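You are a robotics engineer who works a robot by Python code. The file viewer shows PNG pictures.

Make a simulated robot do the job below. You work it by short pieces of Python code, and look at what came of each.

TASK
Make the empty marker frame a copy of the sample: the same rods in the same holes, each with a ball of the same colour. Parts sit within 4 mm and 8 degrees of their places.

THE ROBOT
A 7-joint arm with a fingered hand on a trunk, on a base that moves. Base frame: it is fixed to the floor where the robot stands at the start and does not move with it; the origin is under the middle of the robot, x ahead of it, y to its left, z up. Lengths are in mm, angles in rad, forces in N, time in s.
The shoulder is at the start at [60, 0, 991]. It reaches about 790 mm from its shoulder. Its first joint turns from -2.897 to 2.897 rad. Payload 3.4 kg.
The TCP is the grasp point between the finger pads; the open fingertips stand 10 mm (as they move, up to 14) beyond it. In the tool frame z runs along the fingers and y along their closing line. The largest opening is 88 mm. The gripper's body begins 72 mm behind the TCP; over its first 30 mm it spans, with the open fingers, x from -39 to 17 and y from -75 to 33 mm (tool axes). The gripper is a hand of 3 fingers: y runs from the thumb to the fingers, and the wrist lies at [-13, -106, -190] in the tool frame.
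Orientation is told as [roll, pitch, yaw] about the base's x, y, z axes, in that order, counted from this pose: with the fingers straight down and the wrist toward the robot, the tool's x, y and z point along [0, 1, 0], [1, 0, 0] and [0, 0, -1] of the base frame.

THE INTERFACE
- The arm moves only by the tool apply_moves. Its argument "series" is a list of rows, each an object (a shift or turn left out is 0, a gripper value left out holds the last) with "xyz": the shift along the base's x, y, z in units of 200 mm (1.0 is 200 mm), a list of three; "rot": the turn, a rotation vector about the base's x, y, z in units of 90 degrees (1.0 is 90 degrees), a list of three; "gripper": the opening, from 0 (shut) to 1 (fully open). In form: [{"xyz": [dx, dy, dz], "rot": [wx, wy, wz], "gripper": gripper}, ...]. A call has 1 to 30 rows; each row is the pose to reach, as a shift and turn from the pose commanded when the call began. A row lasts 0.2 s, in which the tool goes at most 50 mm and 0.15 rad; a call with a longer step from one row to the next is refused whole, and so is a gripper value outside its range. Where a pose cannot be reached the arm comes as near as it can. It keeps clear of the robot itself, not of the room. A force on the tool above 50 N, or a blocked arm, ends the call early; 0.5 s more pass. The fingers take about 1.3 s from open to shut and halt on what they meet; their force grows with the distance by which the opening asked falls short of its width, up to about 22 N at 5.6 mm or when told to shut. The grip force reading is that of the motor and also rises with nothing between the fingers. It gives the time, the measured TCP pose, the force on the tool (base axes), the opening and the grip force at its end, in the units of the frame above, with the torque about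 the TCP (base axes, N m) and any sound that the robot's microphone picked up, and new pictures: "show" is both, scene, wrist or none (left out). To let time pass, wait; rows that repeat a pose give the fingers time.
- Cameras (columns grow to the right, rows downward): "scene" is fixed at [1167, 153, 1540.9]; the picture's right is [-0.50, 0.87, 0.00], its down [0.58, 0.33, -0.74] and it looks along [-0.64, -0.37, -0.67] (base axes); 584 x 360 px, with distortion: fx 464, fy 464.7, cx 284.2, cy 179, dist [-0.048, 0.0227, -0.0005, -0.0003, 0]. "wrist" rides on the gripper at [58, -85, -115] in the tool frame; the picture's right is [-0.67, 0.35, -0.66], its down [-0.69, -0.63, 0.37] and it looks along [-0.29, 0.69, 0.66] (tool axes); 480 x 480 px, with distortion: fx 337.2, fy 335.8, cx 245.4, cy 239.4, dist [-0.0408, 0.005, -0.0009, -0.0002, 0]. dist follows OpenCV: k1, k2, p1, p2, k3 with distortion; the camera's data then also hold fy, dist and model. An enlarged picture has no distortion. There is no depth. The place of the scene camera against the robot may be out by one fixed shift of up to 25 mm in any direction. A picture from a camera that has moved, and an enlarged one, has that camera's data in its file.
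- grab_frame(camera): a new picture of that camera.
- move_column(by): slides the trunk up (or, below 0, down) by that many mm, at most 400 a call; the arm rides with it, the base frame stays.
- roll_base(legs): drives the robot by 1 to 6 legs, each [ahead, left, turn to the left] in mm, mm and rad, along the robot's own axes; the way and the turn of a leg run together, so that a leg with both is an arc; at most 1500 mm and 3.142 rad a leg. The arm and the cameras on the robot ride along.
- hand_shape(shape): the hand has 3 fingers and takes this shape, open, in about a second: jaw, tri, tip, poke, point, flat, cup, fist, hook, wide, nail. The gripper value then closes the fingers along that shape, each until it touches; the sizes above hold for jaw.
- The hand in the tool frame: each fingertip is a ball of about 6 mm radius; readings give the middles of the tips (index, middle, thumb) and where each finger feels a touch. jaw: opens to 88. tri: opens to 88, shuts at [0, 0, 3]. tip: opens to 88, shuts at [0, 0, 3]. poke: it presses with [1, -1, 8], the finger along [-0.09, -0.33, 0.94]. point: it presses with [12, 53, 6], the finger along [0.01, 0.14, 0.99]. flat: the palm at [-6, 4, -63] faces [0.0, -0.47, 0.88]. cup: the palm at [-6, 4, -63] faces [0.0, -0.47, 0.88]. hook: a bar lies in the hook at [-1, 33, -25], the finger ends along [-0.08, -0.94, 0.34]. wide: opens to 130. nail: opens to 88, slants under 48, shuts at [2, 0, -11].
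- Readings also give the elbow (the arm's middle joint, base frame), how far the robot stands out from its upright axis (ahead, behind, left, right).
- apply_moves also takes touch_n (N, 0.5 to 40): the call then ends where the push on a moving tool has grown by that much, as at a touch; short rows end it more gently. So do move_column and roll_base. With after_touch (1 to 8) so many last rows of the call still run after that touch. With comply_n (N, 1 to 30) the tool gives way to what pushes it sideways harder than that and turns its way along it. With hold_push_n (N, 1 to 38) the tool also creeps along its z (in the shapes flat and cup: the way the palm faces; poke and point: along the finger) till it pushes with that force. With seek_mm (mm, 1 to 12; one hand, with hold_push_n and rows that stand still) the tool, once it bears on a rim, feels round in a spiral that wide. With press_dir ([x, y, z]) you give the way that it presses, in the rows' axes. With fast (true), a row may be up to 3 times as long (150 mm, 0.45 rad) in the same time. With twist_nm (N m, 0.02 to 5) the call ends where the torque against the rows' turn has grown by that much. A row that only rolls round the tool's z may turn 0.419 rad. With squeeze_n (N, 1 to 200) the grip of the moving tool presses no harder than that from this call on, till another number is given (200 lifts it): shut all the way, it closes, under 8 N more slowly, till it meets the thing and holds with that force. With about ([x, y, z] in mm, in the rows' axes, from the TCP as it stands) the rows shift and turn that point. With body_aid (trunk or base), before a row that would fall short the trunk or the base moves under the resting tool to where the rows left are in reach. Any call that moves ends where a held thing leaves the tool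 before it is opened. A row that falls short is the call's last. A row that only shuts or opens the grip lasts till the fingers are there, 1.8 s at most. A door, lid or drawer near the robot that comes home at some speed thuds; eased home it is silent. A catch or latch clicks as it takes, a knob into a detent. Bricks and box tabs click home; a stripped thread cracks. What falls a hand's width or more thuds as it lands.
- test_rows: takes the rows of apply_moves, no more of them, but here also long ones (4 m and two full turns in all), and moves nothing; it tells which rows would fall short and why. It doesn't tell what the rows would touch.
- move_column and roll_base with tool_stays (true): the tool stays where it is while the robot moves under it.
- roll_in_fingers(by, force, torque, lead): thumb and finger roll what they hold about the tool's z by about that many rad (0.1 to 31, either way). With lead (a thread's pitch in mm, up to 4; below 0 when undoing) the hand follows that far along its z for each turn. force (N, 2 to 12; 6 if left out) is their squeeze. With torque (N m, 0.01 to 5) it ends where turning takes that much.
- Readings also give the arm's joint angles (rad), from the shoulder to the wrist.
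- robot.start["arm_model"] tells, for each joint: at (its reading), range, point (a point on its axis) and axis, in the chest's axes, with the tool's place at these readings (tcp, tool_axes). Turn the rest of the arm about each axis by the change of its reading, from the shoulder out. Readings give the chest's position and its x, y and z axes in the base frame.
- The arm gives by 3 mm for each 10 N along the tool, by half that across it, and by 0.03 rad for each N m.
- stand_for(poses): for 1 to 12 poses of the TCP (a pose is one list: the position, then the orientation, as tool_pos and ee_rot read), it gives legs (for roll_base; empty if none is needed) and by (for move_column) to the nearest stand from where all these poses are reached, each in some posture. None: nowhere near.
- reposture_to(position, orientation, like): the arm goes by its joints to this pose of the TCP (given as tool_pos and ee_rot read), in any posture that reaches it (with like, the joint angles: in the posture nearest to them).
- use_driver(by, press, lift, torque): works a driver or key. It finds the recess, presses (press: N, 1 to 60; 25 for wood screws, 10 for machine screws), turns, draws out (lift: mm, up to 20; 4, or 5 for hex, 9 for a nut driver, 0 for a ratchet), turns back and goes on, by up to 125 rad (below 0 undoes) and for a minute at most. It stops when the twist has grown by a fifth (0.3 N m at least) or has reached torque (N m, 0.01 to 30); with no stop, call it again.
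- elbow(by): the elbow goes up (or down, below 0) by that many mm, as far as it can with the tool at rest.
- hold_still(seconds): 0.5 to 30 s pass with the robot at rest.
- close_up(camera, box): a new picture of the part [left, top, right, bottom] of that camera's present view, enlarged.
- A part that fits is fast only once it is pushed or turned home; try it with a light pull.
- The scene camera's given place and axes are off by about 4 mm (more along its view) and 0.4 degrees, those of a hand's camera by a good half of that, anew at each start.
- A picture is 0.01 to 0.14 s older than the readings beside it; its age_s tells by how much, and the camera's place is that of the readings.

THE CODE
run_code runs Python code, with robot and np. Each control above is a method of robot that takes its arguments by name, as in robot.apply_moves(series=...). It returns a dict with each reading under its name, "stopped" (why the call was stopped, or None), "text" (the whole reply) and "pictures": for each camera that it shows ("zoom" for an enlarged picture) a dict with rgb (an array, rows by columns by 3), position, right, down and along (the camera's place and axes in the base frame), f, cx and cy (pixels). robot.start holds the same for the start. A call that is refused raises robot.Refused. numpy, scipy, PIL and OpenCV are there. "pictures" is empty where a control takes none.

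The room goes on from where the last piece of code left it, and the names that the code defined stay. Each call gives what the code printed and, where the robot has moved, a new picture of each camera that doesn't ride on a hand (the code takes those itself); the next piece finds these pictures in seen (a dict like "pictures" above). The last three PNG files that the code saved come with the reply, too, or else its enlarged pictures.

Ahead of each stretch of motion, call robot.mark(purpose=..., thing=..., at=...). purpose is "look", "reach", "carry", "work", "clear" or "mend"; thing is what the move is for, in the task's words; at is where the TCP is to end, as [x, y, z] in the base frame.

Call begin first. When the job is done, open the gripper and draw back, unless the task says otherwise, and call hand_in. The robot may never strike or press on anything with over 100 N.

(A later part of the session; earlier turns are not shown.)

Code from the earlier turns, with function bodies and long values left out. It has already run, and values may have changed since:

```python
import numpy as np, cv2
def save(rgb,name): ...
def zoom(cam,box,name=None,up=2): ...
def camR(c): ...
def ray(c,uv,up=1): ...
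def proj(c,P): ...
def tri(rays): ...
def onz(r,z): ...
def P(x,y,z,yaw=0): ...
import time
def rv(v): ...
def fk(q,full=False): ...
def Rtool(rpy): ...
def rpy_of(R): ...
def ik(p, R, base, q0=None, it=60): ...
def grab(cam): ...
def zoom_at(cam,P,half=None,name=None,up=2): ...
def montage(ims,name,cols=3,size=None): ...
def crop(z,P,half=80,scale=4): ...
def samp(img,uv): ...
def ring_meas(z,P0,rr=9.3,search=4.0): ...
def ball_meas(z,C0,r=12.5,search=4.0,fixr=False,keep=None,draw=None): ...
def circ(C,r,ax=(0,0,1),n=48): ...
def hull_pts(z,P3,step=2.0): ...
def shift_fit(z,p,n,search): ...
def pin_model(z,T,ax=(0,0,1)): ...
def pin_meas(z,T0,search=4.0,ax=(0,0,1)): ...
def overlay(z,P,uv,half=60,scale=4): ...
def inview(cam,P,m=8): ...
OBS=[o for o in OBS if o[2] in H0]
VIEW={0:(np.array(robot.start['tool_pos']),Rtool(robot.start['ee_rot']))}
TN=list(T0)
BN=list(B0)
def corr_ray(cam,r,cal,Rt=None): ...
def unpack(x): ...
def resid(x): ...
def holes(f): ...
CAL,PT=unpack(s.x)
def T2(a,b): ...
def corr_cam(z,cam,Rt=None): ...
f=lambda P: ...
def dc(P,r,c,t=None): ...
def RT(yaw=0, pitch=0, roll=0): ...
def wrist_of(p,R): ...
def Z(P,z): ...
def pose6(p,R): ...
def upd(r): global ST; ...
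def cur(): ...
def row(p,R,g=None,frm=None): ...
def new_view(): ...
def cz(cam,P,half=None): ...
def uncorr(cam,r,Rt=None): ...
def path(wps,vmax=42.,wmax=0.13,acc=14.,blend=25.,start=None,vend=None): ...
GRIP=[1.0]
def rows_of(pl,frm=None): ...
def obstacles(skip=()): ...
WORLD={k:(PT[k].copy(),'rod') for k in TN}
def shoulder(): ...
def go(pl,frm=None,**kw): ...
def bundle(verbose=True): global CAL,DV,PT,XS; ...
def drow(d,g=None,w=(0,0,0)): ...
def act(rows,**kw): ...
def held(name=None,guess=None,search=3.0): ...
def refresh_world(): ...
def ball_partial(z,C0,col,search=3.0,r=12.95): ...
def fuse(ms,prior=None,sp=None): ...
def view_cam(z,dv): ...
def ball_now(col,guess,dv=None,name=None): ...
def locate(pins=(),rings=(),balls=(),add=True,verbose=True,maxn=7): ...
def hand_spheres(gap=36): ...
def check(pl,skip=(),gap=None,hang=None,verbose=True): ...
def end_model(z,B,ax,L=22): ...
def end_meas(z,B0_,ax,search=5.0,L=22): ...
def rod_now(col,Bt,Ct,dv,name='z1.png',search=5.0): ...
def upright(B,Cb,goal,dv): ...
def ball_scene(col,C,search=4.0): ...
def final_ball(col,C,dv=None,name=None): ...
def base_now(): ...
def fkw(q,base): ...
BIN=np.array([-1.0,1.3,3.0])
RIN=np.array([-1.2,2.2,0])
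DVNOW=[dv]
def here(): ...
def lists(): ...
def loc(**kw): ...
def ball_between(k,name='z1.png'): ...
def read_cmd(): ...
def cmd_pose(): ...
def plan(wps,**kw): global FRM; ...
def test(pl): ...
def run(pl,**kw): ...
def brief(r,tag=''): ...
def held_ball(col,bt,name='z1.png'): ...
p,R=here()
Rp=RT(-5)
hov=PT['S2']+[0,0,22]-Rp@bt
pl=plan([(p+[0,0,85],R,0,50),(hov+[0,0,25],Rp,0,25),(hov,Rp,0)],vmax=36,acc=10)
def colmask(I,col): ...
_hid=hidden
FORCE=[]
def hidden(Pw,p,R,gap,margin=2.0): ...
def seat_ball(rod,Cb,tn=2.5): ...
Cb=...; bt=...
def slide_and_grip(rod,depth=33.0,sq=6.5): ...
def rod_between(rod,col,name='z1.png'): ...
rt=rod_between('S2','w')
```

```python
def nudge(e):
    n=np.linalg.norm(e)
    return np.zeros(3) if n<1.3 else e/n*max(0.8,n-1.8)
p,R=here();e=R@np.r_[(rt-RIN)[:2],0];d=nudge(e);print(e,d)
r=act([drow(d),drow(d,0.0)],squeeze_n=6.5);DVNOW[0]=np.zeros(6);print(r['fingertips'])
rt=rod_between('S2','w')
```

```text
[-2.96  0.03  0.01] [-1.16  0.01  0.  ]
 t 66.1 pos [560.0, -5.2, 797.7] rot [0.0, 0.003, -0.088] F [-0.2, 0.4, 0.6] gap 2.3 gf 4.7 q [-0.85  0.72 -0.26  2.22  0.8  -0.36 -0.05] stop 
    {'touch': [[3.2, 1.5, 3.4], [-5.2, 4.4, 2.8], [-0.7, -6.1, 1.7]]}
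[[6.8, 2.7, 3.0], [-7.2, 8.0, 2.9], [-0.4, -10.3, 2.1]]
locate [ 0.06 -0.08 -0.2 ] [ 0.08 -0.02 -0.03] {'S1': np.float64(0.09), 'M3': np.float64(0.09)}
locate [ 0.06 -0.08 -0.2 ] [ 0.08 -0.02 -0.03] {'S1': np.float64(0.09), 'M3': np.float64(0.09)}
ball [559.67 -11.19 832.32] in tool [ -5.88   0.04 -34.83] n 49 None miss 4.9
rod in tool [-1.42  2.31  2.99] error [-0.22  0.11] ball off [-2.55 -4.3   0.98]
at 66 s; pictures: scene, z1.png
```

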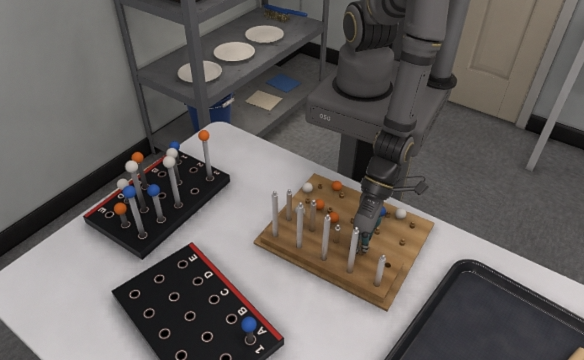

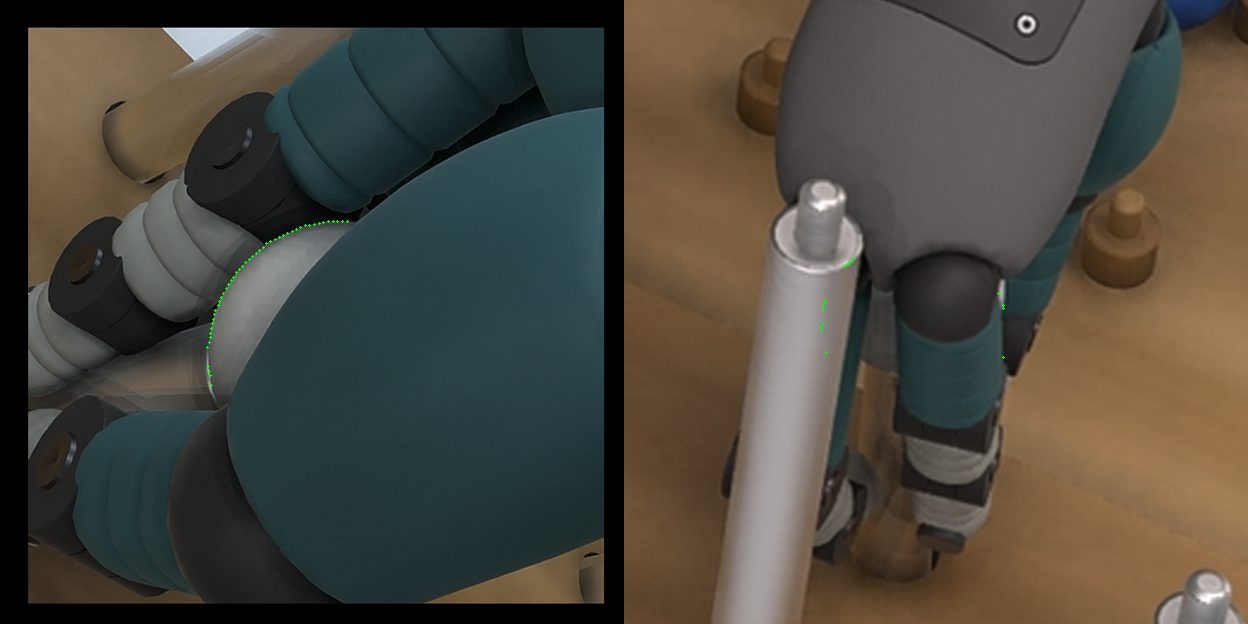

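```python
def align_R(Rn,axis_tool):
    a=Rn@axis_tool/np.linalg.norm(axis_tool);w_=np.cross(a,[0,0,1.]);n=np.linalg.norm(w_)
    return rv(w_/max(n,1e-9)*np.arcsin(n))@Rn
WORLD.pop('S2')
Ct=np.array([-5.9,0.0,-34.8]);Bt=np.array([-1.5,2.3,35.2])
p,R=here();Rp=align_R(RT(-19),Ct-Bt);hov=PT['D1']+[0,0,13]-Rp@Bt
pl=plan([(p+[0,0,165],R,0,70),([640,-80,975],align_R(RT(-10),Ct-Bt),0,60),(hov+[-15,15,110],Rp,0,60),(hov+[0,0,25],Rp,0,15),(hov,Rp,0)],vmax=38,acc=9)
check(pl,gap=4,hang=(-35,38))
if test(pl):
    robot.mark(purpose='carry',thing='short rod with white ball to hole D1',at=[789,-263,795])
    r=run(pl);print(r['fingertips']);dv=loc();B,Cb=rod_now('w',Bt,Ct,dv);print('diff',PT['D1']-B)
```

```text
rows 20 hand (16.5, 'row', 0, 'L4', [11.0, 28.0, -29.0]) held (16.3, 'row', 8, 'L3') wrist dist 295 499
 t 70.7 pos [789.6, -257.6, 825.9] rot [-0.065, 0.031, -0.33] F [0.4, -0.4, -0.3] gap 2.3 gf 6.2 q [ 0.15  1.04  0.05  1.28  2.35 -0.3  -2.26] stop 
    {'touch': [[3.2, 1.4, 4.6], [-5.6, 5.0, 3.2], [-1.2, -5.2, 2.5]]}
[[6.8, 2.7, 3.0], [-7.7, 7.9, 3.1], [0.4, -9.9, 2.3]]
locate [ 1.12  0.17 -0.44] [ 0.01 -0.02 -0.05] {'D1': np.float64(0.04), 'C1': np.float64(0.01), 'D2': np.float64(0.04), 'E1': np.float64(0.04), 'C2': np.float64(0.01), 'D3': np.float64(0.02), 'B2': np.float64(0.03)}
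end [ 791.98 -260.68  789.79] tool [-0.35  3.35 35.68] miss 0.01 | ball [ 791.29 -264.3   860.13] tool [ -8.56   1.69 -34.26] scene | len 70.4 lean deg [-0.56 -2.94]
diff [ -2.94  -2.36 -12.62]
at 71 s; pictures: scene, z1.png
```

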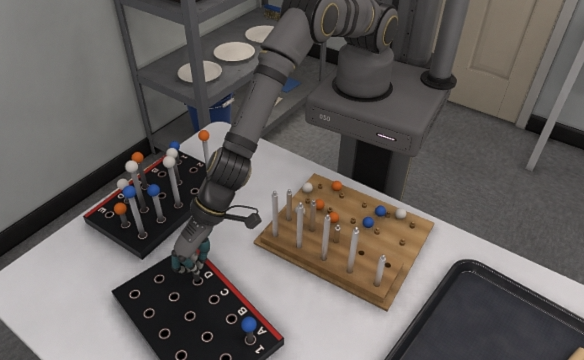

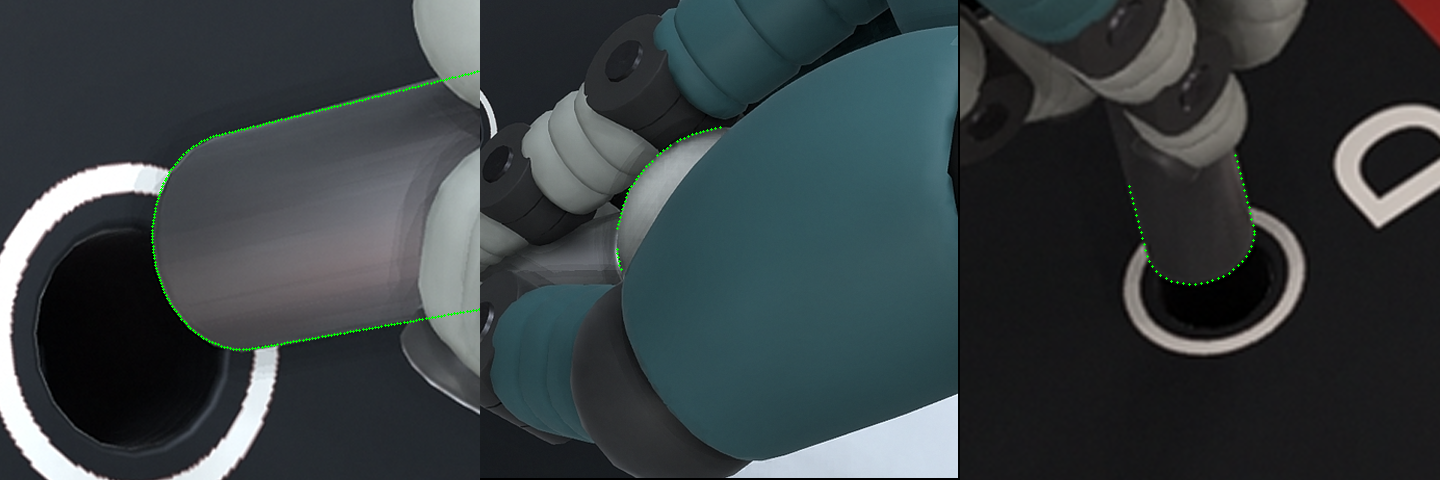

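```python
def line_up(hole,col,B,Cb,h=4.5):
    d,w_,Bt,Ct=upright(B,Cb,PT[hole]+[0,0,h],DVNOW[0]);print('move',d,np.degrees(w_))
    rows=[drow(d*[0.7,0.7,0.35],None,w_*0.7),drow(d,None,w_)]
    t=robot.test_rows(series=rows+[drow(d+[0,0,-28],None,w_)])['text']
    if not t.startswith('every'): print(t);return None,None
    r=act(rows);dv=loc();B,Cb=rod_now(col,Bt,Ct,dv,search=3);print('diff',PT[hole]-B);return B,Cb
def put_in(hole,col,B,Cb,L):
    p,R=here();Ct=R.T@(Cb-p);dxy=(PT[hole]-B)[:2];h0=B[2]-PT[hole][2];dz=Cb[2]-(PT[hole][2]+L)
    top=(PT[hole]-Cb)[:2]
    zs=[max(0.5,h0-3.5),h0-1,h0+1.5,h0+5,h0+9,h0+13,dz-2,dz+0.8]
    rows=[drow([*(dxy+(top-dxy)*0.25*(z>h0+8)),-z]) for z in zs]
    r=act(rows,touch_n=2.5);DVNOW[0]=np.zeros(6)
    Cb,Ct=held_ball(col,Ct,'z2.png');print('ball from its place',Cb-PT[hole]-[0,0,L]);return Cb,Ct
B,Cb=line_up('D1','w',B,Cb)
ax=(Cb-B)/np.linalg.norm(Cb-B)
if np.linalg.norm((PT['D1']-B)[:2])<2.2 and np.degrees(np.linalg.norm(ax[:2]))<1.6:
    robot.mark(purpose='work',thing='set the short rod into hole D1',at=[789,-259,795])
    Cb,Ct=put_in('D1','w',B,Cb,51.1)
```

```text
move [-2.59 -0.53 -8.33] [-2.95  0.56  0.  ]
 t 71.5 pos [786.3, -260.1, 818.5] rot [-0.111, 0.018, -0.335] F [0.6, -0.2, 0.5] gap 2.3 gf 6.6 q [ 0.08  1.05 -0.03  1.3   2.32 -0.29 -2.19] stop 
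    {'touch': [[3.0, 0.9, 4.5], [-5.8, 5.4, 2.8], [-1.2, -4.9, 2.5]]}
locate [ 0.98  0.86 -0.3 ] [ 0.06 -0.02 -0.02] {'D1': np.float64(0.01), 'C1': np.float64(0.06), 'E1': np.float64(0.04), 'D2': np.float64(0.03), 'C2': np.float64(0.02), 'D3': np.float64(0.03), 'B2': np.float64(0.07)}
end [ 788.17 -264.24  782.01] tool [-0.4   3.14 36.41] miss 0.07 | ball [ 788.07 -263.81  852.25] tool [ -7.81   1.64 -33.42] scene | len 70.2 lean deg [-0.08  0.35]
diff [ 0.88  1.21 -4.84]
 t 74.0 pos [788.5, -257.8, 794.7] rot [-0.113, 0.018, -0.335] F [0.0, 0.0, 0.8] gap 2.9 gf 6.6 q [ 0.06  1.13 -0.05  1.25  2.29 -0.26 -2.14] stop stopped in row 8: the force on the tool changed by as much as was aske
    {'touch': [[3.8, 0.6, 4.6], [-6.2, 4.7, 2.7], [-2.2, -5.6, 2.2]]}
locate [ 0.56  0.49 -0.28] [ 0.05  0.03 -0.03] {'C1': np.float64(0.04), 'C2': np.float64(0.01), 'B1': np.float64(0.05), 'D3': np.float64(0.06), 'B2': np.float64(0.04), 'C3': np.float64(0.04), 'B3': np.float64(0.0)}
ball [ 789.26 -262.88  828.76] in tool [ -9.01   1.38 -33.57] n 39 33 miss 0.09
ball from its place [0.21 0.15 0.49]
at 74 s; pictures: scene, z1.png, z2.png
```

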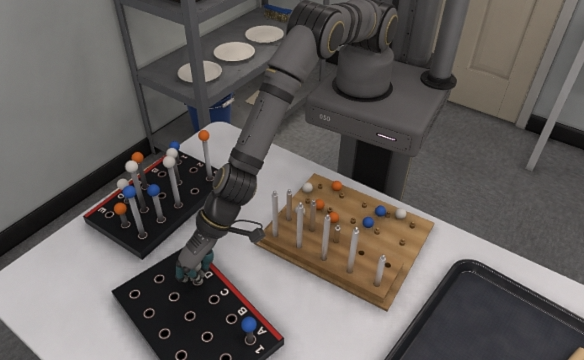

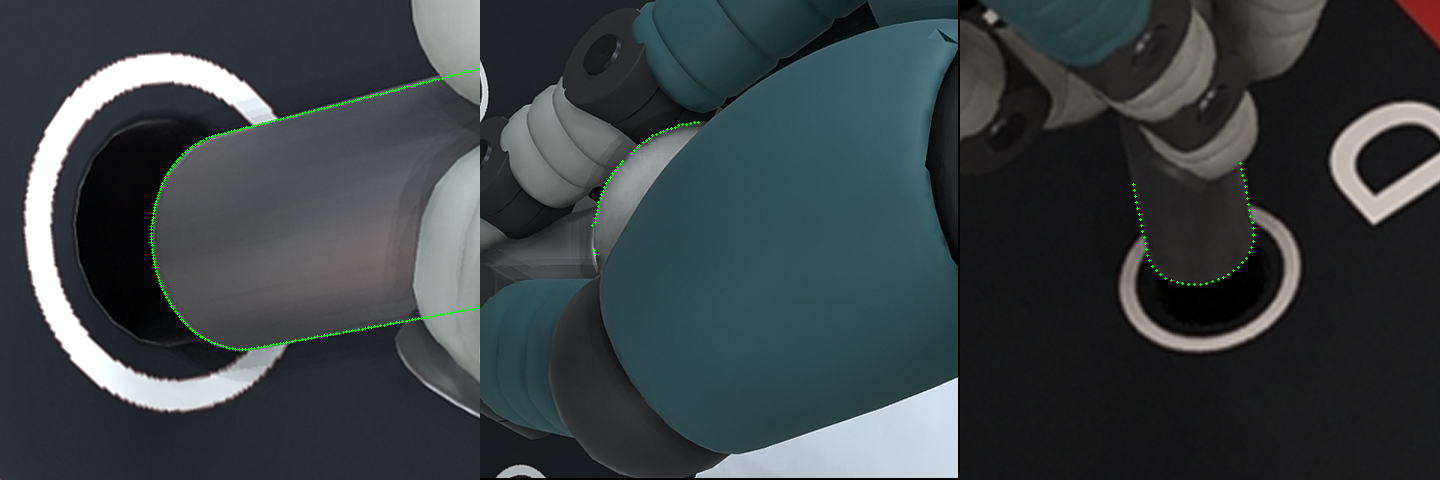

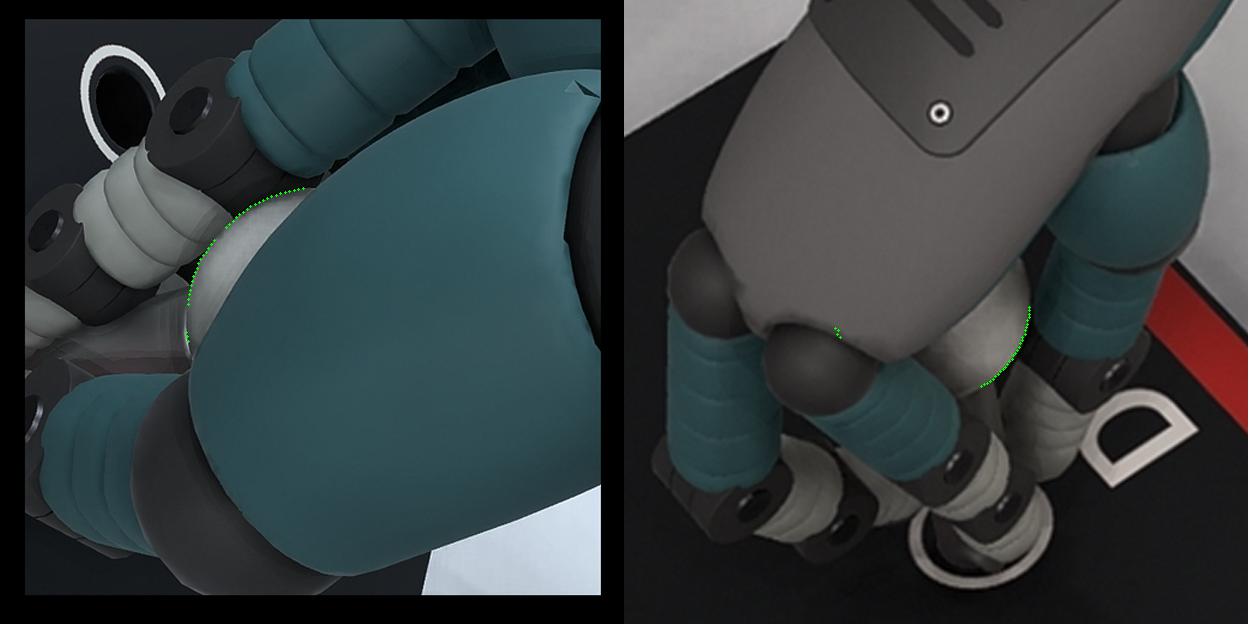

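```python
def release(hole,L,Ct):
    p,R=here();rt=R.T@(Z(PT[hole],p[2]-3)-p);c=R@np.r_[(rt-BIN)[:2],0];c[2]=0
    robot.mark(purpose='clear',thing='rod with ball in '+hole,at=[float(x) for x in (p+[0,0,70]).round()])
    r=act([drow([0,0,0],0.55)]);WORLD[hole+'r']=(PT[hole]+[0,0,L],'rodball');return p+c
for yaw in (-45,-35,-25,-5):
    R=RT(yaw);print(yaw,end=' ');check([(Z(PT['S1'],798.5)-Z(R@RIN,0),R,0.42)],gap=37,skip=('S1',));print('   o3',end=' ');check([(PT['o3']-R@BIN,R,0.45)],skip=('o3',))
p,R=here();Rg=RT(-35);tgt=PT['o3']-Rg@BIN
wps=lambda pc:[(pc+[0,0,12],R,0.55,6),(pc+[0,0,85],R,0.55,25),([700,-200,945],RT(-35),0.5,50),([565,-80,940],RT(-42),0.45,45),(tgt+[8,4,60],Rg,0.45,25),(tgt+[0,0,30],Rg,0.45,10),(tgt+[0,0,14],Rg,0.45)]
g0=GRIP[0];GRIP[0]=0.55;pl=plan(wps(p));check(pl);print(test(pl));GRIP[0]=g0
```

```text
-45 rows 1 hand (11.4, 'row', 0, 'L3', [11.0, 37.0, -29.0]) held (1000000000.0,) wrist dist 339 339
   o3 rows 1 hand (10.3, 'row', 0, 'peg7', [-0.0, -26.0, 3.0]) held (1000000000.0,) wrist dist 280 280
-35 rows 1 hand (6.7, 'row', 0, 'L3', [11.0, 37.0, -29.0]) held (1000000000.0,) wrist dist 322 322
   o3 rows 1 hand (13.6, 'row', 0, 'peg7', [0.0, -26.0, 3.0]) held (1000000000.0,) wrist dist 266 266
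-25 rows 1 hand (4.1, 'row', 0, 'L3', [11.0, 37.0, -29.0]) held (1000000000.0,) wrist dist 308 308
   o3 rows 1 hand (16.6, 'row', 0, 'M2', [11.0, 38.0, -29.0]) held (1000000000.0,) wrist dist 253 253
-5 rows 1 hand (8.5, 'row', 0, 'L3', [11.0, 37.0, -29.0]) held (1000000000.0,) wrist dist 288 288
   o3 rows 1 hand (11.3, 'row', 0, 'peg6', [-0.0, -26.0, 3.0]) held (1000000000.0,) wrist dist 236 236
rows 16 hand (3.5, 'row', 12, 'M2', [-9.0, 34.0, -8.0]) held (1000000000.0,) wrist dist 249 502
True
at 74 s; pictures: scene
```

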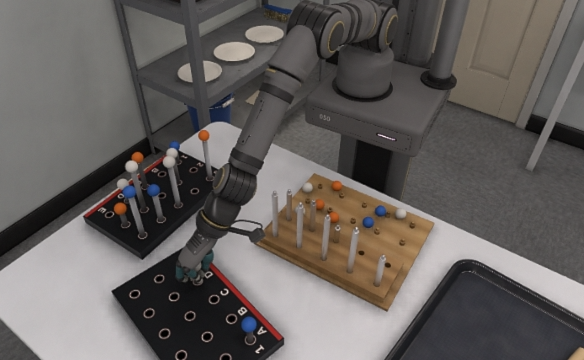

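```python
Rg=RT(-40);tgt=PT['o3']-Rg@BIN
wps=lambda pc:[(pc+[0,0,12],R,0.55,6),(pc+[0,0,85],R,0.55,25),([700,-200,945],RT(-35),0.5,50),([555,-70,942],RT(-48),0.45,35),([500,-80,875],RT(-45),0.45,30),(tgt+[0,0,40],Rg,0.45,12),(tgt+[0,0,14],Rg,0.45)]
g0=GRIP[0];GRIP[0]=0.55;pl=plan(wps(p));c_=check(pl);ok=test(pl);GRIP[0]=g0
if ok and c_[0]>6:
    pc=release('D1',51.1,Ct);pl=plan(wps(pc));check(pl,skip=('D1r',))
    robot.mark(purpose='reach',thing='orange ball for the short rod in E2',at=[494,-104,774])
    r=run(pl);bt=ball_between('o3');final_ball('w',PT['D1']+[0,0,51.1],None,'z2.png')
```

```text
rows 17 hand (9.7, 'row', 16, 'o3', [-7.0, 26.0, 3.0]) held (1000000000.0,) wrist dist 256 502
 t 75.5 pos [788.5, -257.7, 794.3] rot [-0.113, 0.018, -0.335] F [1.1, -0.3, -0.4] gap 47.4 gf 0.1 q [ 0.06  1.13 -0.05  1.25  2.29 -0.26 -2.14] stop 
    {'mean force': [-0.15, 0.2, 0.27]}
rows 17 hand (9.7, 'row', 16, 'o3', [-7.0, 26.0, 3.0]) held (1000000000.0,) wrist dist 256 501
 t 79.4 pos [492.6, -103.1, 789.5] rot [-0.003, 0.003, -0.698] F [0.2, -0.1, -1.1] gap 40.0 gf 0.1 q [-0.79  0.68 -0.2   2.44  1.35 -0.52 -0.02] stop 
locate [ 1.63  0.75 -1.04] [-0.07 -0.05  0.  ] {'o3': np.float64(0.09), 'b1': np.float64(0.07), 'S1': np.float64(0.23), 'M2': np.float64(0.43), 'w1': np.float64(0.15), 'M1': np.float64(0.47), 'L1': np.float64(0.24)}
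o3 moved [-0.06  0.09  0.  ] r 12.9 101 in tool [-1.48  0.32 16.94] error [-0.48 -0.98 13.94]
ball [ 788.57 -262.92  828.46] off [-0.48  0.11  0.19] n None 169 miss None
at 79 s; pictures: scene, z1.png, z2.png
```

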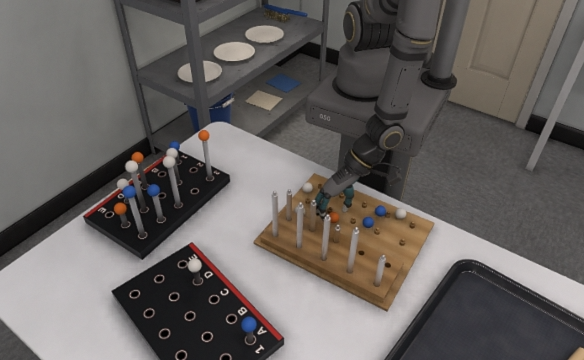

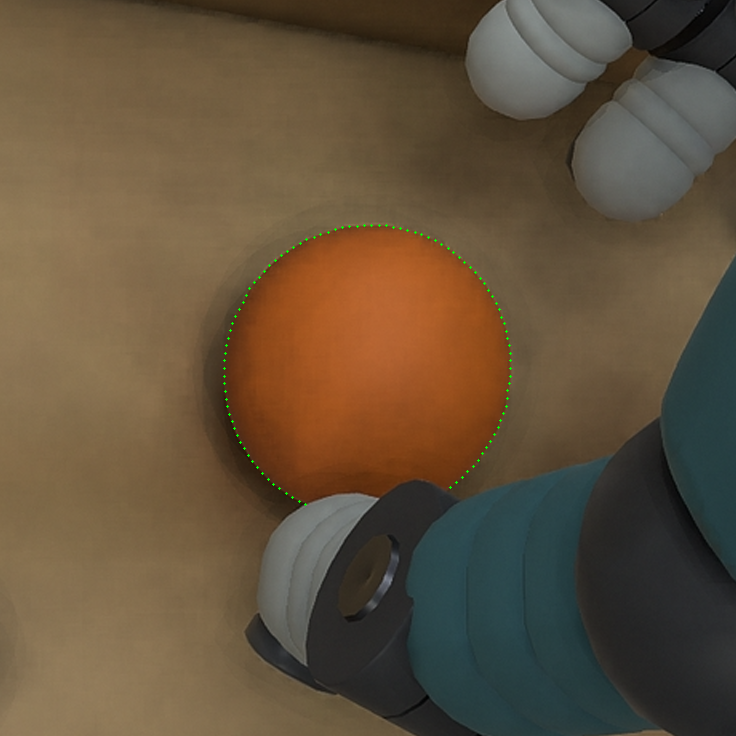

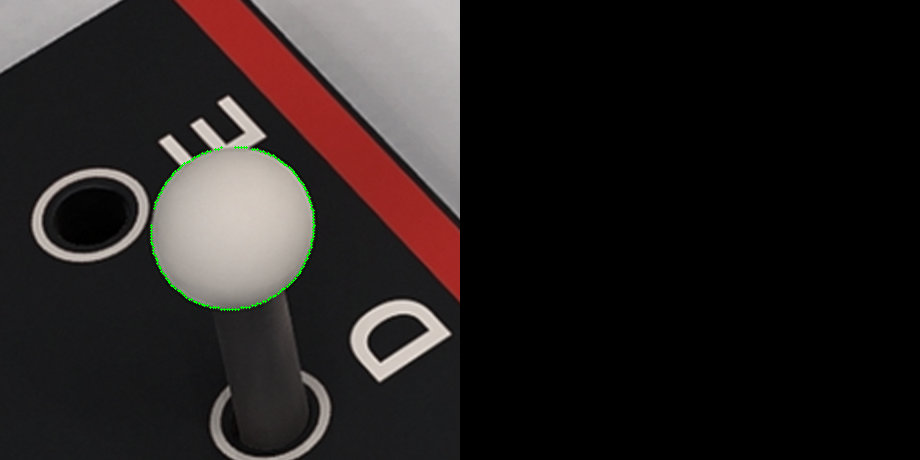

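```python
def rebundle():
    global BIN,RIN
    c0=np.array([58,-85,-115.]);old=CAL['w'].copy();t0=time.time()
    seen_=set();keep=[]
    for o in OBS:
        key=(o[0],tuple(np.round(VIEW[o[1]][0],1)) if o[0]=='wrist' else 0,o[2])
        if key not in seen_: seen_.add(key);keep.append(o)
    OBS[:]=keep
    bundle();new=CAL['w']
    f=lambda x:c0+new[:3]+rv(new[3:])@rv(old[3:]).T@(x-c0-old[:3])
    BIN=f(BIN);RIN=Z(f(Z(RIN,3)),0);print('BIN',BIN,'RIN',RIN,time.time()-t0);refresh_world()
rebundle()
for k in TN+BN+['A1','E3']:print(k,PT[k],end=' | ')
```

```text
scene [9.07 3.87 8.21] [ 0.01  0.01 -0.15] wrist [ 1.19 -1.54 -0.23] [-0.13 -0.04  0.1 ] [ 857.63 -226.73  777.73   -0.33  829.43  772.09] b2 dz 0.87
0 [-0.38  0.02  1.11] [-0.07 -0.04 -0.04]
1 [-0.   -0.08  0.05] [-0.03 -0.06  0.03]
2 [-0.47 -0.33  0.6 ] [-0.05  0.01  0.02]
4 [-0.05  0.44 -0.21] [-0.    0.01  0.01]
6 [-0.51  0.29 -0.85] [ 0.03  0.03 -0.01]
7 [ 0.75 -0.77 -1.06] [ 0.03  0.01 -0.02]
8 [-0.45 -0.51  1.33] [-0.04  0.07  0.04]
9 [-0.42  0.29 -1.  ] [ 0.05  0.06 -0.02]
10 [-0.32 -0.19  0.46] [-0.03  0.   -0.  ]
11 [0.93 0.23 0.27] [-0. -0.  0.]
12 [-0.26  0.21 -0.87] [ 0.02  0.   -0.01]
13 [ 0.38 -1.15 -0.26] [ 0.02 -0.   -0.  ]
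14 [ 0.24 -1.15  0.47] [-0. -0. -0.]
15 [-0.36  0.23 -0.58] [ 0.02 -0.01 -0.01]
16 [0.27 0.22 0.15] [-0.01  0.    0.01]
18 [-0.13 -0.05  0.19] [ 0.03 -0.01 -0.02]
20 [ 0.55 -0.17 -0.05] [-0.02 -0.04 -0.04]
21 [0.4  0.49 0.16] [ 0.05 -0.03  0.  ]
22 [-0.02  0.15  0.19] [ 0.04  0.02 -0.01]
23 [ 0.49  0.33 -0.41] [-0.05 -0.03  0.04]
wrist 0 E3 [-0.01 -0.15  0.04]
scene 0 L1 [ 0.19  0.15 -0.25]
wrist 0 S1 [ 0.21 -0.01  0.23]
wrist 0 S2 [0.15 0.1  0.24]
wrist 0 L3 [-0.11 -0.04 -0.21]
wrist 23 S1 [-0.03  0.17 -0.18]
BIN [ 0.05 -0.16  2.81] RIN [-0.15  0.74  0.  ] 2.488046169281006
M1 [ 550.63 -185.73  869.43] | M2 [ 554.62 -125.58  869.43] | S1 [557.58 -65.72 829.43] | S2 [560.68  -5.68 829.43] | S3 [563.94  54.12 829.43] | L1 [ 605.95 -188.48  909.43] | L2 [ 609.69 -128.39  909.43] | L3 [612.57 -68.54 909.43] | L4 [615.78  -8.62 909.43] | M3 [618.9   51.37 869.43] | w1 [ 433.14 -200.08  772.09] | o1 [ 392.01 -140.28  772.09] | o2 [ 471.24 -149.8   772.09] | o3 [ 491.96 -102.6   772.09] | b1 [466.88 -27.62 772.09] | w2 [ 512.85 -179.2   772.09] | b2 [420.59 -16.02 772.96] | b3 [472.63  26.6  772.09] | w3 [403.69  27.53 772.09] | w4 [463.8   76.55 772.09] | A1 [ 841.89 -102.95  777.73] | E3 [ 873.37 -350.51  777.73] |
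at 79 s; pictures: none, as the robot has not moved
```

```python
for k in list(WORLD):
    if k.startswith('peg'): WORLD[k]=(WORLD[k][0]+[-1.5,1.0,1.0],'peg')
for h in ('A1','D1'): WORLD[h+'r']=(PT[h]+[0,0,51.1],'rodball')
BIN=np.array([0.0,-0.3,2.8]);RIN=np.array([-1.8,-0.5,0])
def grip_ball(k,bt):
    p,R=here();d=R@(bt-BIN);print('shift',d)
    r=act([drow(d*[0.8,0.8,0.5]),drow(d*[1,1,0.9]),drow(d),drow(d,0.0)],squeeze_n=6);DVNOW[0]=np.zeros(6);WORLD.pop(k)
    print('tips',r['fingertips']);return r
def to_pin(rod,col,Rp,vias,bt,what):
    hov=PT[rod]+[0,0,23]-Rp@bt
    pl=plan(vias+[(hov+[0,0,24],Rp,0,20),(hov,Rp,0)],vmax=36,acc=10);c_=check(pl[1:],gap=20,hang=(2,2.1));c2=check([(hov-[0,0,20.5],Rp,0.42)],gap=37,skip=(rod,))
    if not(test(pl) and c_[0]>3 and c2[0]>3): print('NOT MOVED');return None,bt
    robot.mark(purpose='carry',thing=what,at=[float(x) for x in (hov-[0,0,20]).round()])
    r=run(pl,squeeze_n=8);FORCE[:]=[rod];Cb,bt=held_ball(col,bt);FORCE[:]=[];print('pin-ball',PT[rod]-Cb);return Cb,bt
bt=ball_between('o3',None)
r=grip_ball('o3',bt)
if 16<r['finger_gap']<24:
    p,R=here();Cb,bt=held_ball('o',BIN,'z2.png')
    Cb,bt=to_pin('S1','o',RT(-45),[(p+[0,12,70],RT(-45),0,45)],bt,'orange ball onto a short rod')
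```

```text
locate [ 0.54  0.3  -0.62] [-0.13 -0.03  0.07] {'o3': np.float64(0.09), 'b1': np.float64(0.02), 'S1': np.float64(0.06), 'M2': np.float64(0.26), 'w1': np.float64(0.05), 'M1': np.float64(0.64), 'E1': np.float64(0.07)}
o3 moved [0.   0.14 0.  ] r 12.91 101 in tool [-0.42 -1.11 16.79] error [-0.42 -0.81 13.99]
shift [ -0.94   0.16 -13.99]
 t 81.8 pos [492.1, -102.1, 775.0] rot [-0.003, 0.003, -0.698] F [-0.5, 0.6, 0.2] gap 20.1 gf 6.3 q [-0.78  0.74 -0.18  2.41  1.3  -0.52  0.06] stop 
    {'touch': [[5.3, 11.9, 3.9], [-6.1, 12.0, 3.7], [1.2, -12.2, 2.6]]}
tips [[7.4, 14.7, 2.8], [-7.2, 15.4, 3.1], [-0.7, -17.2, 2.6]]
locate [-0.67  0.06  0.31] [-0.06  0.08  0.03] {'b1': np.float64(0.05), 'S1': np.float64(0.07), 'w1': np.float64(0.14), 'M2': np.float64(0.26), 'M1': np.float64(0.59), 'E1': np.float64(0.03)}
ball [ 491.6  -101.82  772.06] in tool [0.3  0.   3.25] n 120 100 miss 0.17
rows 7 hand (13.5, 'row', 5, 'L3', [11.0, 33.0, -29.0]) held (8.3, 'row', 6, 'S1') wrist dist 262 321
rows 1 hand (12.5, 'row', 0, 'L3', [11.0, 37.0, -29.0]) held (1000000000.0,) wrist dist 326 326
 t 83.9 pos [556.7, -64.7, 856.7] rot [0.001, -0.003, -0.783] F [0.1, -0.4, -0.1] gap 17.9 gf 7.3 q [-0.69  0.52 -0.12  2.21  1.97 -0.63 -0.72] stop 
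    {'touch': [[5.6, 11.9, 3.5], [-7.0, 11.2, 3.5], [0.8, -12.1, 2.8]]}
locate [-1.45  0.58  0.86] [-0.12 -0.03 -0.09] {'S1': np.float64(0.14), 'L3': np.float64(0.11), 'L4': np.float64(0.06), 'o2': np.float64(0.06), 'w1': np.float64(0.03), 'B1': np.float64(0.06), 'C1': np.float64(0.04)}
ball [556.9  -66.07 852.68] in tool [-0.22  2.52  4.89] n 85 135 miss 0.36
pin-ball [  0.69   0.35 -23.26]
at 84 s; pictures: scene, z2.png, z1.png
```

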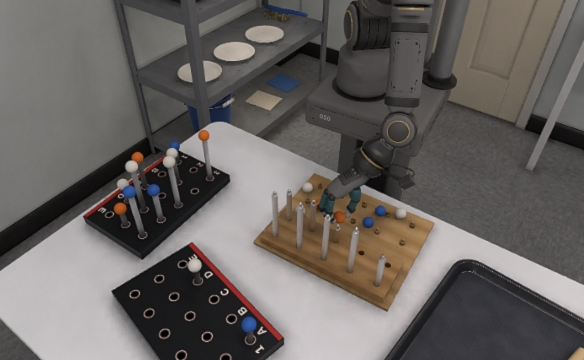

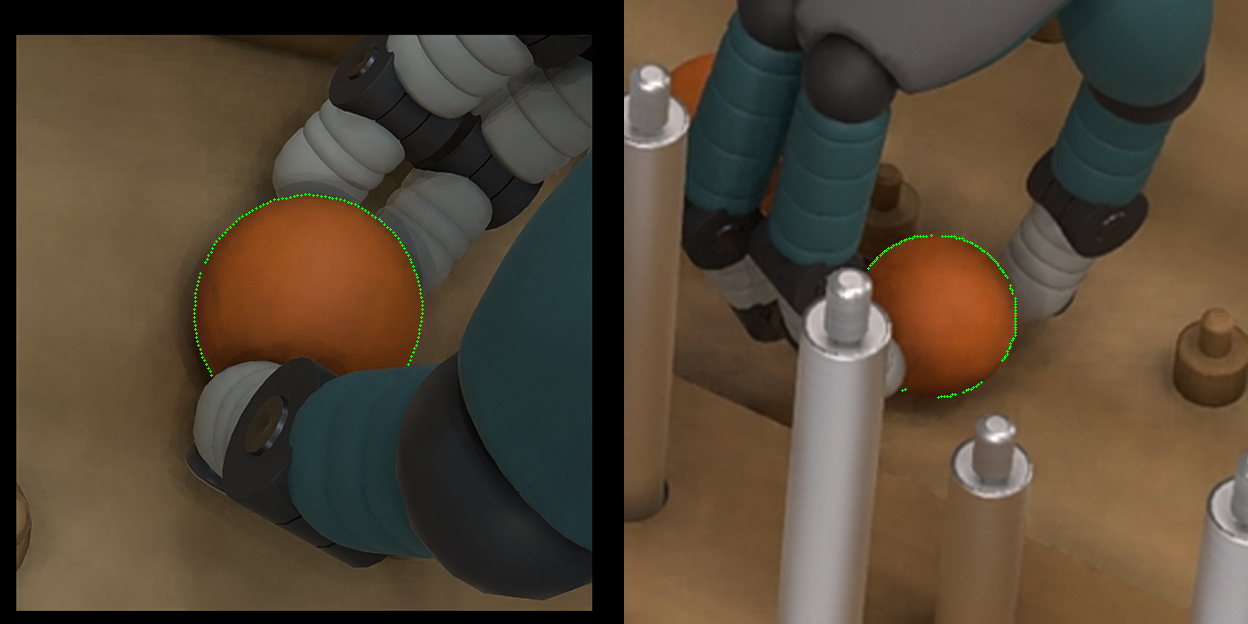

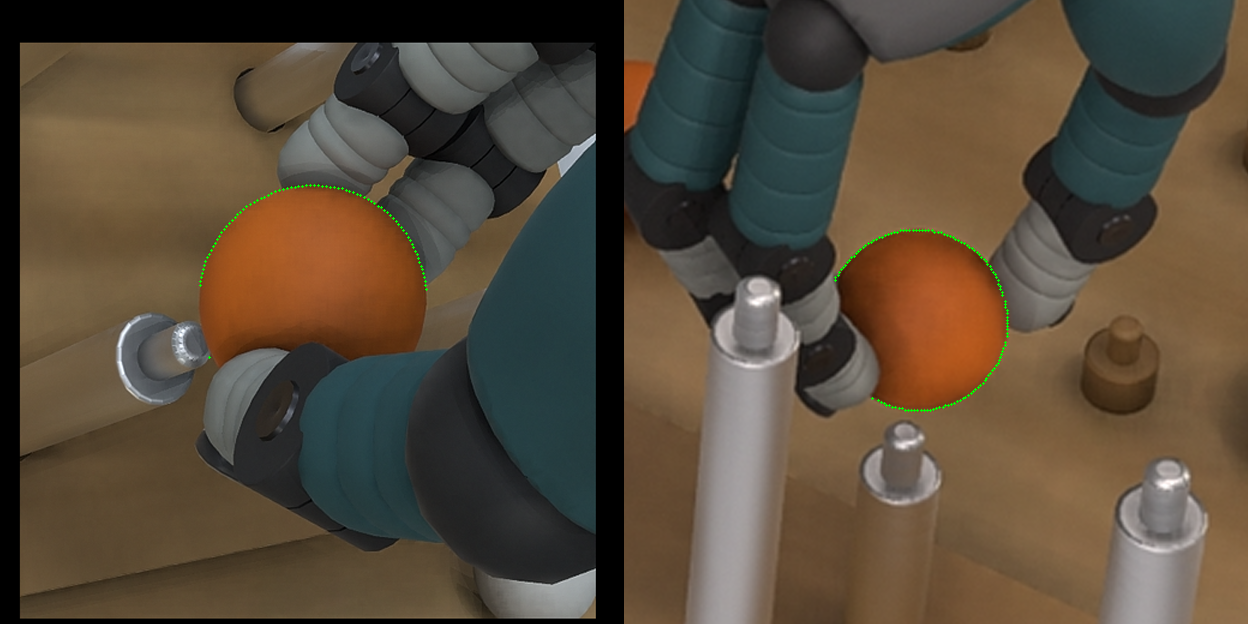

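```python
def seat(rod,col,Cb,bt,what):
    robot.mark(purpose='work',thing=what,at=[float(x) for x in (here()[0]-[0,0,20]).round()])
    r=seat_ball(rod,Cb);Cb,bt=held_ball(col,bt,'z2.png');up=Cb[2]-PT[rod][2]-2.5;print('above seat',round(up,2),(Cb-PT[rod])[:2]);return Cb,bt,up
Cb,bt,up=seat('S1','o',Cb,bt,'seat the orange ball on the short rod')
if up<1.5:
    WORLD['S1']=(PT['S1']+[0,0,2.5],'rodball')
    robot.mark(purpose='reach',thing='short rod with its orange ball',at=[558,-65,799])
    r=slide_and_grip('S1');rt=rod_between('S1','o')
```

```text
t 86.7 pos [557.9, -66.2, 836.1] rot [0.001, -0.003, -0.783] F [-0.6, 0.0, 1.1] gap 18.1 gf 8.0 q [-0.7   0.6  -0.13  2.18  1.91 -0.6  -0.64] stop stopped in row 6: the force on the tool changed by as much as was aske
    {'touch': [[6.0, 11.0, 4.2], [-6.0, 11.2, 2.7], [0.9, -13.2, 2.8]]}
locate [-0.58  0.73  0.12] [-0.03  0.05 -0.04] {'L3': np.float64(0.02), 'L2': np.float64(0.3), 'L4': np.float64(0.05), 'o2': np.float64(0.17), 'L1': np.float64(0.34), 'B1': np.float64(0.06), 'C1': np.float64(0.01)}
ball [558.4  -64.38 832.19] in tool [ 1.53 -0.01  4.03] n 103 131 miss 0.37
above seat 0.26 [0.82 1.34]
shift [  1.89   0.67 -37.29] -36.270498900630514
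 t 89.2 pos [561.3, -65.0, 798.9] rot [0.001, -0.003, -0.783] F [0.5, 0.7, -1.1] gap 35.0 gf 0.1 q [-0.72  0.73 -0.15  2.13  1.83 -0.56 -0.51] stop 
locate [ 0.41  1.13 -0.23] [-0.01 -0.01  0.  ] {'L3': np.float64(0.06), 'o2': np.float64(0.05), 'C1': np.float64(0.04), 'C2': np.float64(0.06), 'D2': np.float64(0.04), 'E2': np.float64(0.07), 'D3': np.float64(0.03)}
locate [ 0.41  1.13 -0.23] [-0.01 -0.01  0.  ] {'L3': np.float64(0.06), 'o2': np.float64(0.05), 'C1': np.float64(0.04), 'C2': np.float64(0.06), 'D2': np.float64(0.04), 'E2': np.float64(0.07), 'D3': np.float64(0.03)}
ball [557.59 -65.27 832.07] in tool [ -3.86  -1.82 -33.41] n 79 132 miss 0.26
rod in tool [-4.22 -1.63  2.99] error [-2.42 -1.13] ball off [0.   0.45 0.15]
at 89 s; pictures: scene, z2.png, z1.png
```

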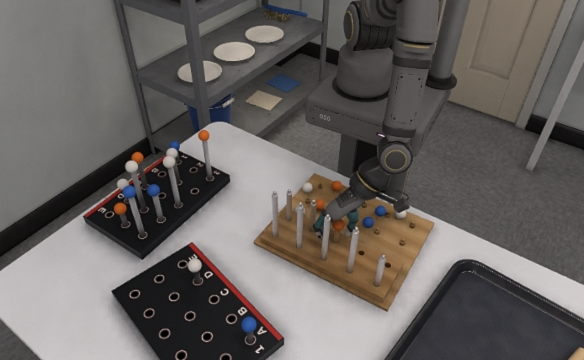

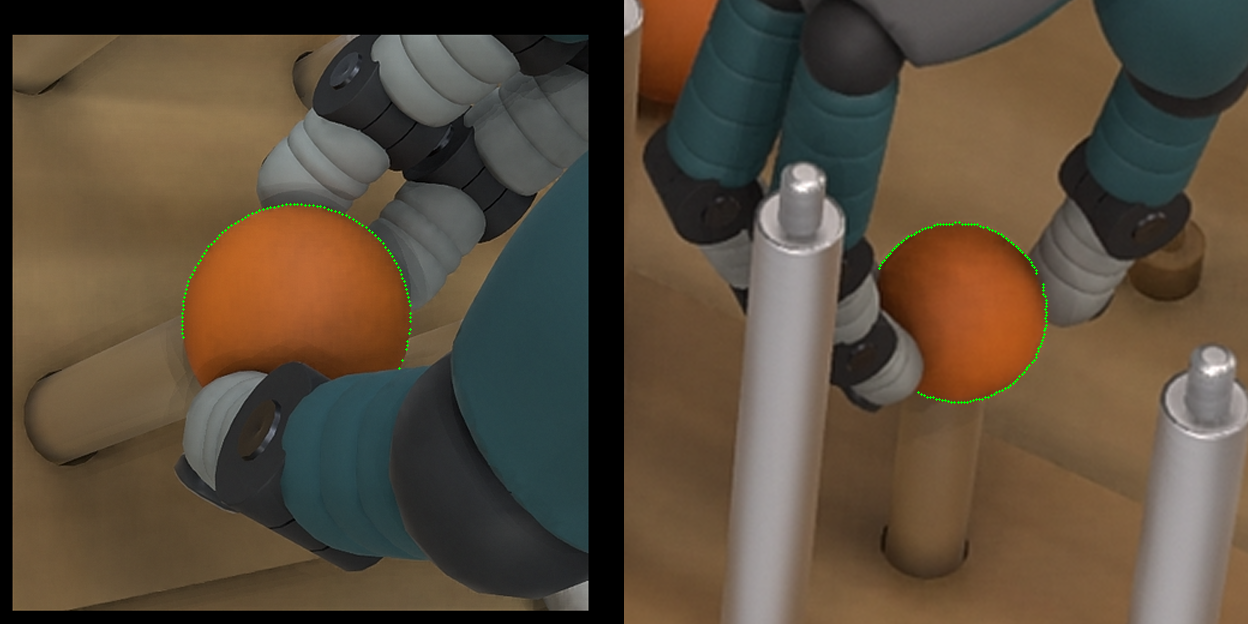

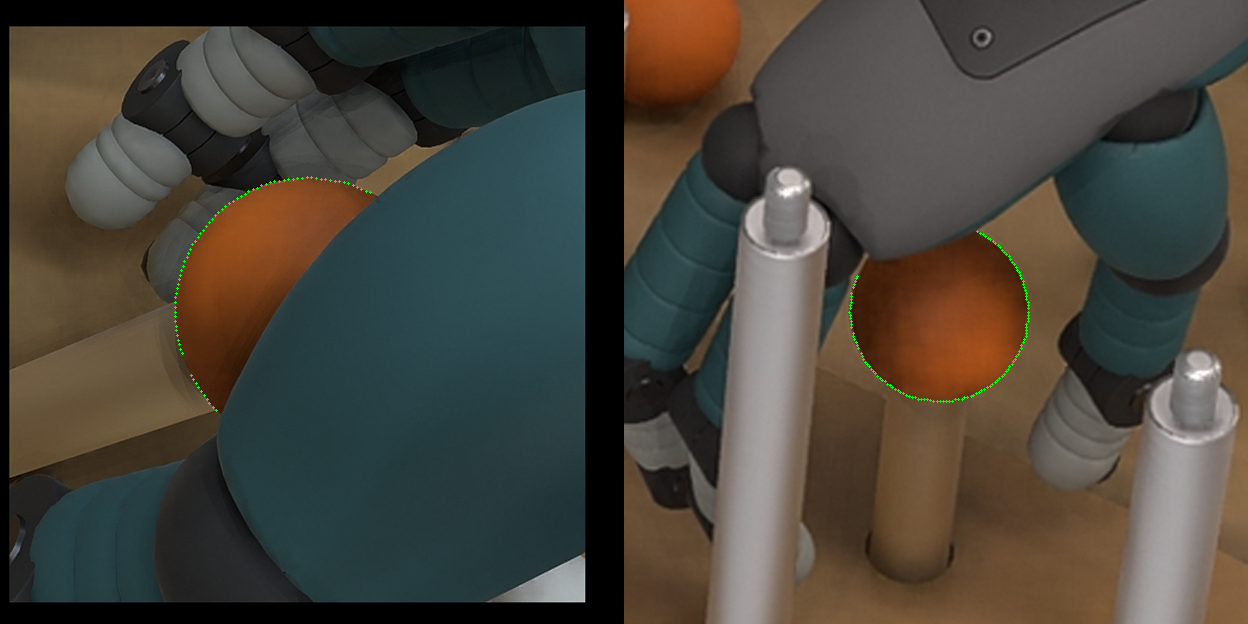

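```python
def close_on_rod(rod,col,rt,sq=6.5):
    p,R=here();e=R@np.r_[(rt-RIN)[:2],0];d=nudge(e);print('nudge',e,d)
    r=act(([drow(d)] if np.any(d) else [])+[drow(d,0.0)],squeeze_n=sq);DVNOW[0]=np.zeros(6);print('tips',r['fingertips'])
    dv=loc();p,R=here();C=PT[rod]+[0,0,2.5];Cb,Ct=held_ball(col,R.T@(C-p))
    L=PT[rod][2]+2.5-761.5;Bt=R.T@(Z(PT[rod],761.5)-p);print('ball off',Cb-C,'Ct',Ct,'Bt',Bt);return Ct,Bt
Ct,Bt=close_on_rod('S1','o',rt)
```

```text
nudge [-2.51 -0.92 -0.01] [-0.82 -0.3  -0.  ]
 t 91.3 pos [559.7, -64.6, 799.5] rot [0.001, -0.003, -0.783] F [0.0, 0.7, -0.1] gap 1.7 gf 5.1 q [-0.72  0.73 -0.15  2.13  1.83 -0.56 -0.51] stop 
    {'touch': [[3.7, 4.0, 3.0], [-6.1, 6.6, 3.8], [-1.4, -3.8, 3.1]]}
tips [[6.8, 6.5, 2.5], [-7.8, 9.1, 3.8], [1.0, -7.9, 2.8]]
locate [ 0.56 -0.59 -0.25] [ 0.01  0.01 -0.07] {'L3': np.float64(0.03), 'o2': np.float64(0.0), 'C1': np.float64(0.03), 'C2': np.float64(0.05), 'D2': np.float64(0.05), 'D3': np.float64(0.03)}
locate [ 0.56 -0.59 -0.25] [ 0.    0.01 -0.07] {'L3': np.float64(0.03), 'o2': np.float64(0.0), 'C1': np.float64(0.03), 'C2': np.float64(0.05), 'D2': np.float64(0.05), 'D3': np.float64(0.03)}
ball [559.59 -70.69 832.  ] in tool [ -4.35   3.5  -32.75] n 63 27 miss 0.41
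ball off [ 2.   -4.97  0.07] Ct [ -4.35   3.5  -32.75] Bt [-2.3  -1.62 37.75]
at 91 s; pictures: scene, z1.png
```

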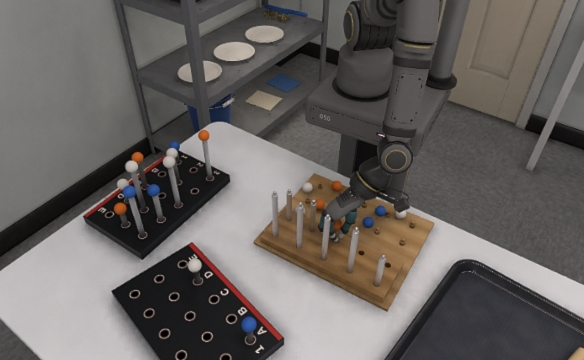

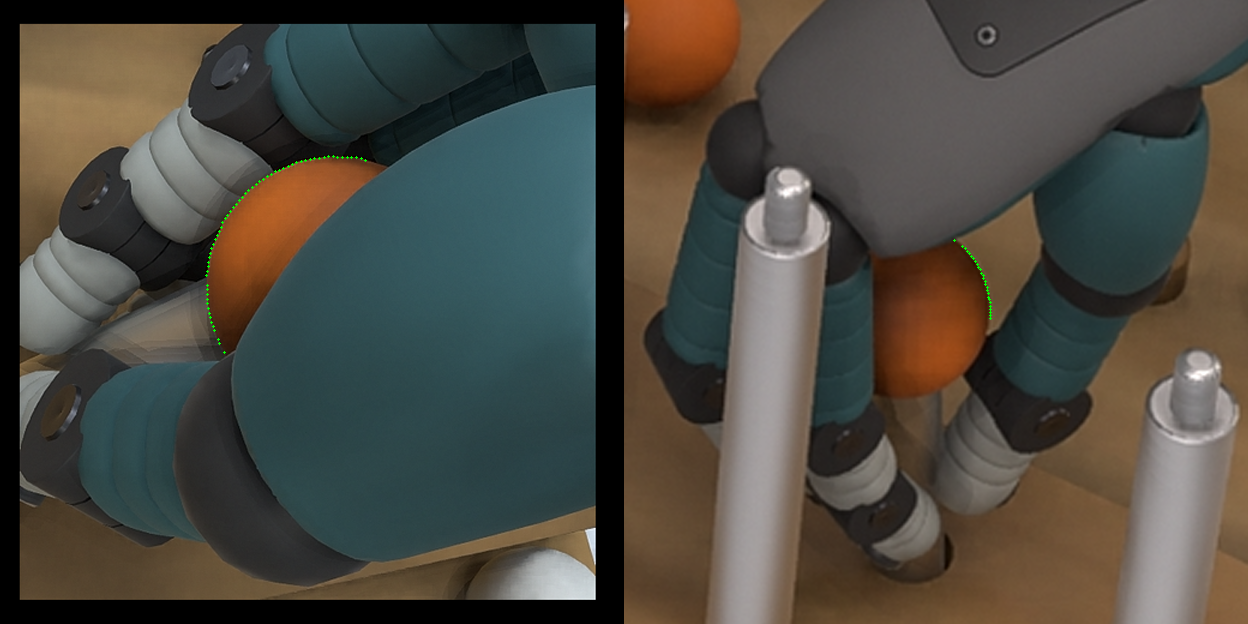

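```python
def carry_rod(rod,hole,col,Ct,Bt,vias,yaw,what,h=14,search=6):
    WORLD.pop(rod,None);p,R=here();Rp=align_R(RT(yaw),Ct-Bt) if np.isscalar(yaw) else align_R(yaw,Ct-Bt);hov=PT[hole]+[0,0,h]-Rp@Bt
    pl=plan(vias(p,R,hov,Rp)+[(hov+[0,0,25],Rp,0,15),(hov,Rp,0)],vmax=38,acc=9)
    c_=check(pl,gap=4,hang=(Ct[2],Bt[2]+2));check([(hov-[0,0,h+19],Rp,0.55)])
    if not(test(pl) and c_[0]>6): print('NOT MOVED');return None,None
    robot.mark(purpose='carry',thing=what,at=[float(x) for x in (hov-[0,0,h+19]).round()])
    r=run(pl);print('tips',r['fingertips']);dv=loc();B,Cb=rod_now(col,Bt,Ct,dv,search=search);print('diff',PT[hole]-B);return B,Cb
def finish(hole,col,B,Cb,L,what):
    B,Cb=line_up(hole,col,B,Cb)
    if B is None: return None
    ax=(Cb-B)/np.linalg.norm(Cb-B)
    if np.linalg.norm((PT[hole]-B)[:2])<2.4 and np.degrees(np.linalg.norm(ax[:2]))<1.6:
        robot.mark(purpose='work',thing=what,at=[float(x) for x in (here()[0]-[0,0,24]).round()])
        return put_in(hole,col,B,Cb,L)
    print('NOT INSERTED');return B,Cb
B,Cb=carry_rod('S1','E2','o',Ct,Bt,lambda p,R,hov,Rp:[(p+[0,0,165],R,0,70),([640,-130,975],align_R(RT(-35),Ct-Bt),0,60),(hov+[-15,10,110],Rp,0,60)],-19,'short rod with orange ball to hole E2')
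```

```text
rows 20 hand (12.6, 'row', 3, 'L3', [11.0, 28.0, -29.0]) held (18.4, 'row', 7, 'L2') wrist dist 318 523
rows 1 hand (30.1, 'row', 0, 'D1r', [2.0, -33.0, -43.0]) held (1000000000.0,) wrist dist 530 530
 t 95.9 pos [822.9, -329.6, 829.9] rot [-0.026, -0.07, -0.334] F [-0.3, -0.2, 0.5] gap 0.4 gf 4.4 q [ 0.34  1.16  0.16  1.09  2.35 -0.24 -2.43] stop 
    {'touch': [[2.9, 2.9, 3.0], [-6.4, 6.7, 3.8], [-1.0, -4.9, 3.5]]}
tips [[7.7, 4.4, 3.7], [-7.8, 9.1, 3.8], [0.1, -8.7, 2.0]]
locate [-0.18 -0.15  0.04] [ 0.01 -0.01 -0.03] {'E2': np.float64(0.02), 'D2': np.float64(0.01), 'E3': np.float64(0.02), 'E1': np.float64(0.02), 'D3': np.float64(0.03), 'C3': np.float64(0.04)}
end [ 823.83 -331.55  793.13] tool [-0.38 -0.93 36.85] miss 0.14 | ball [ 822.75 -331.66  863.23] tool [ -2.66   2.98 -33.11] scene | len 70.1 lean deg [-0.88 -0.09]
diff [ -2.49  -1.13 -15.4 ]
at 96 s; pictures: scene, z1.png
```

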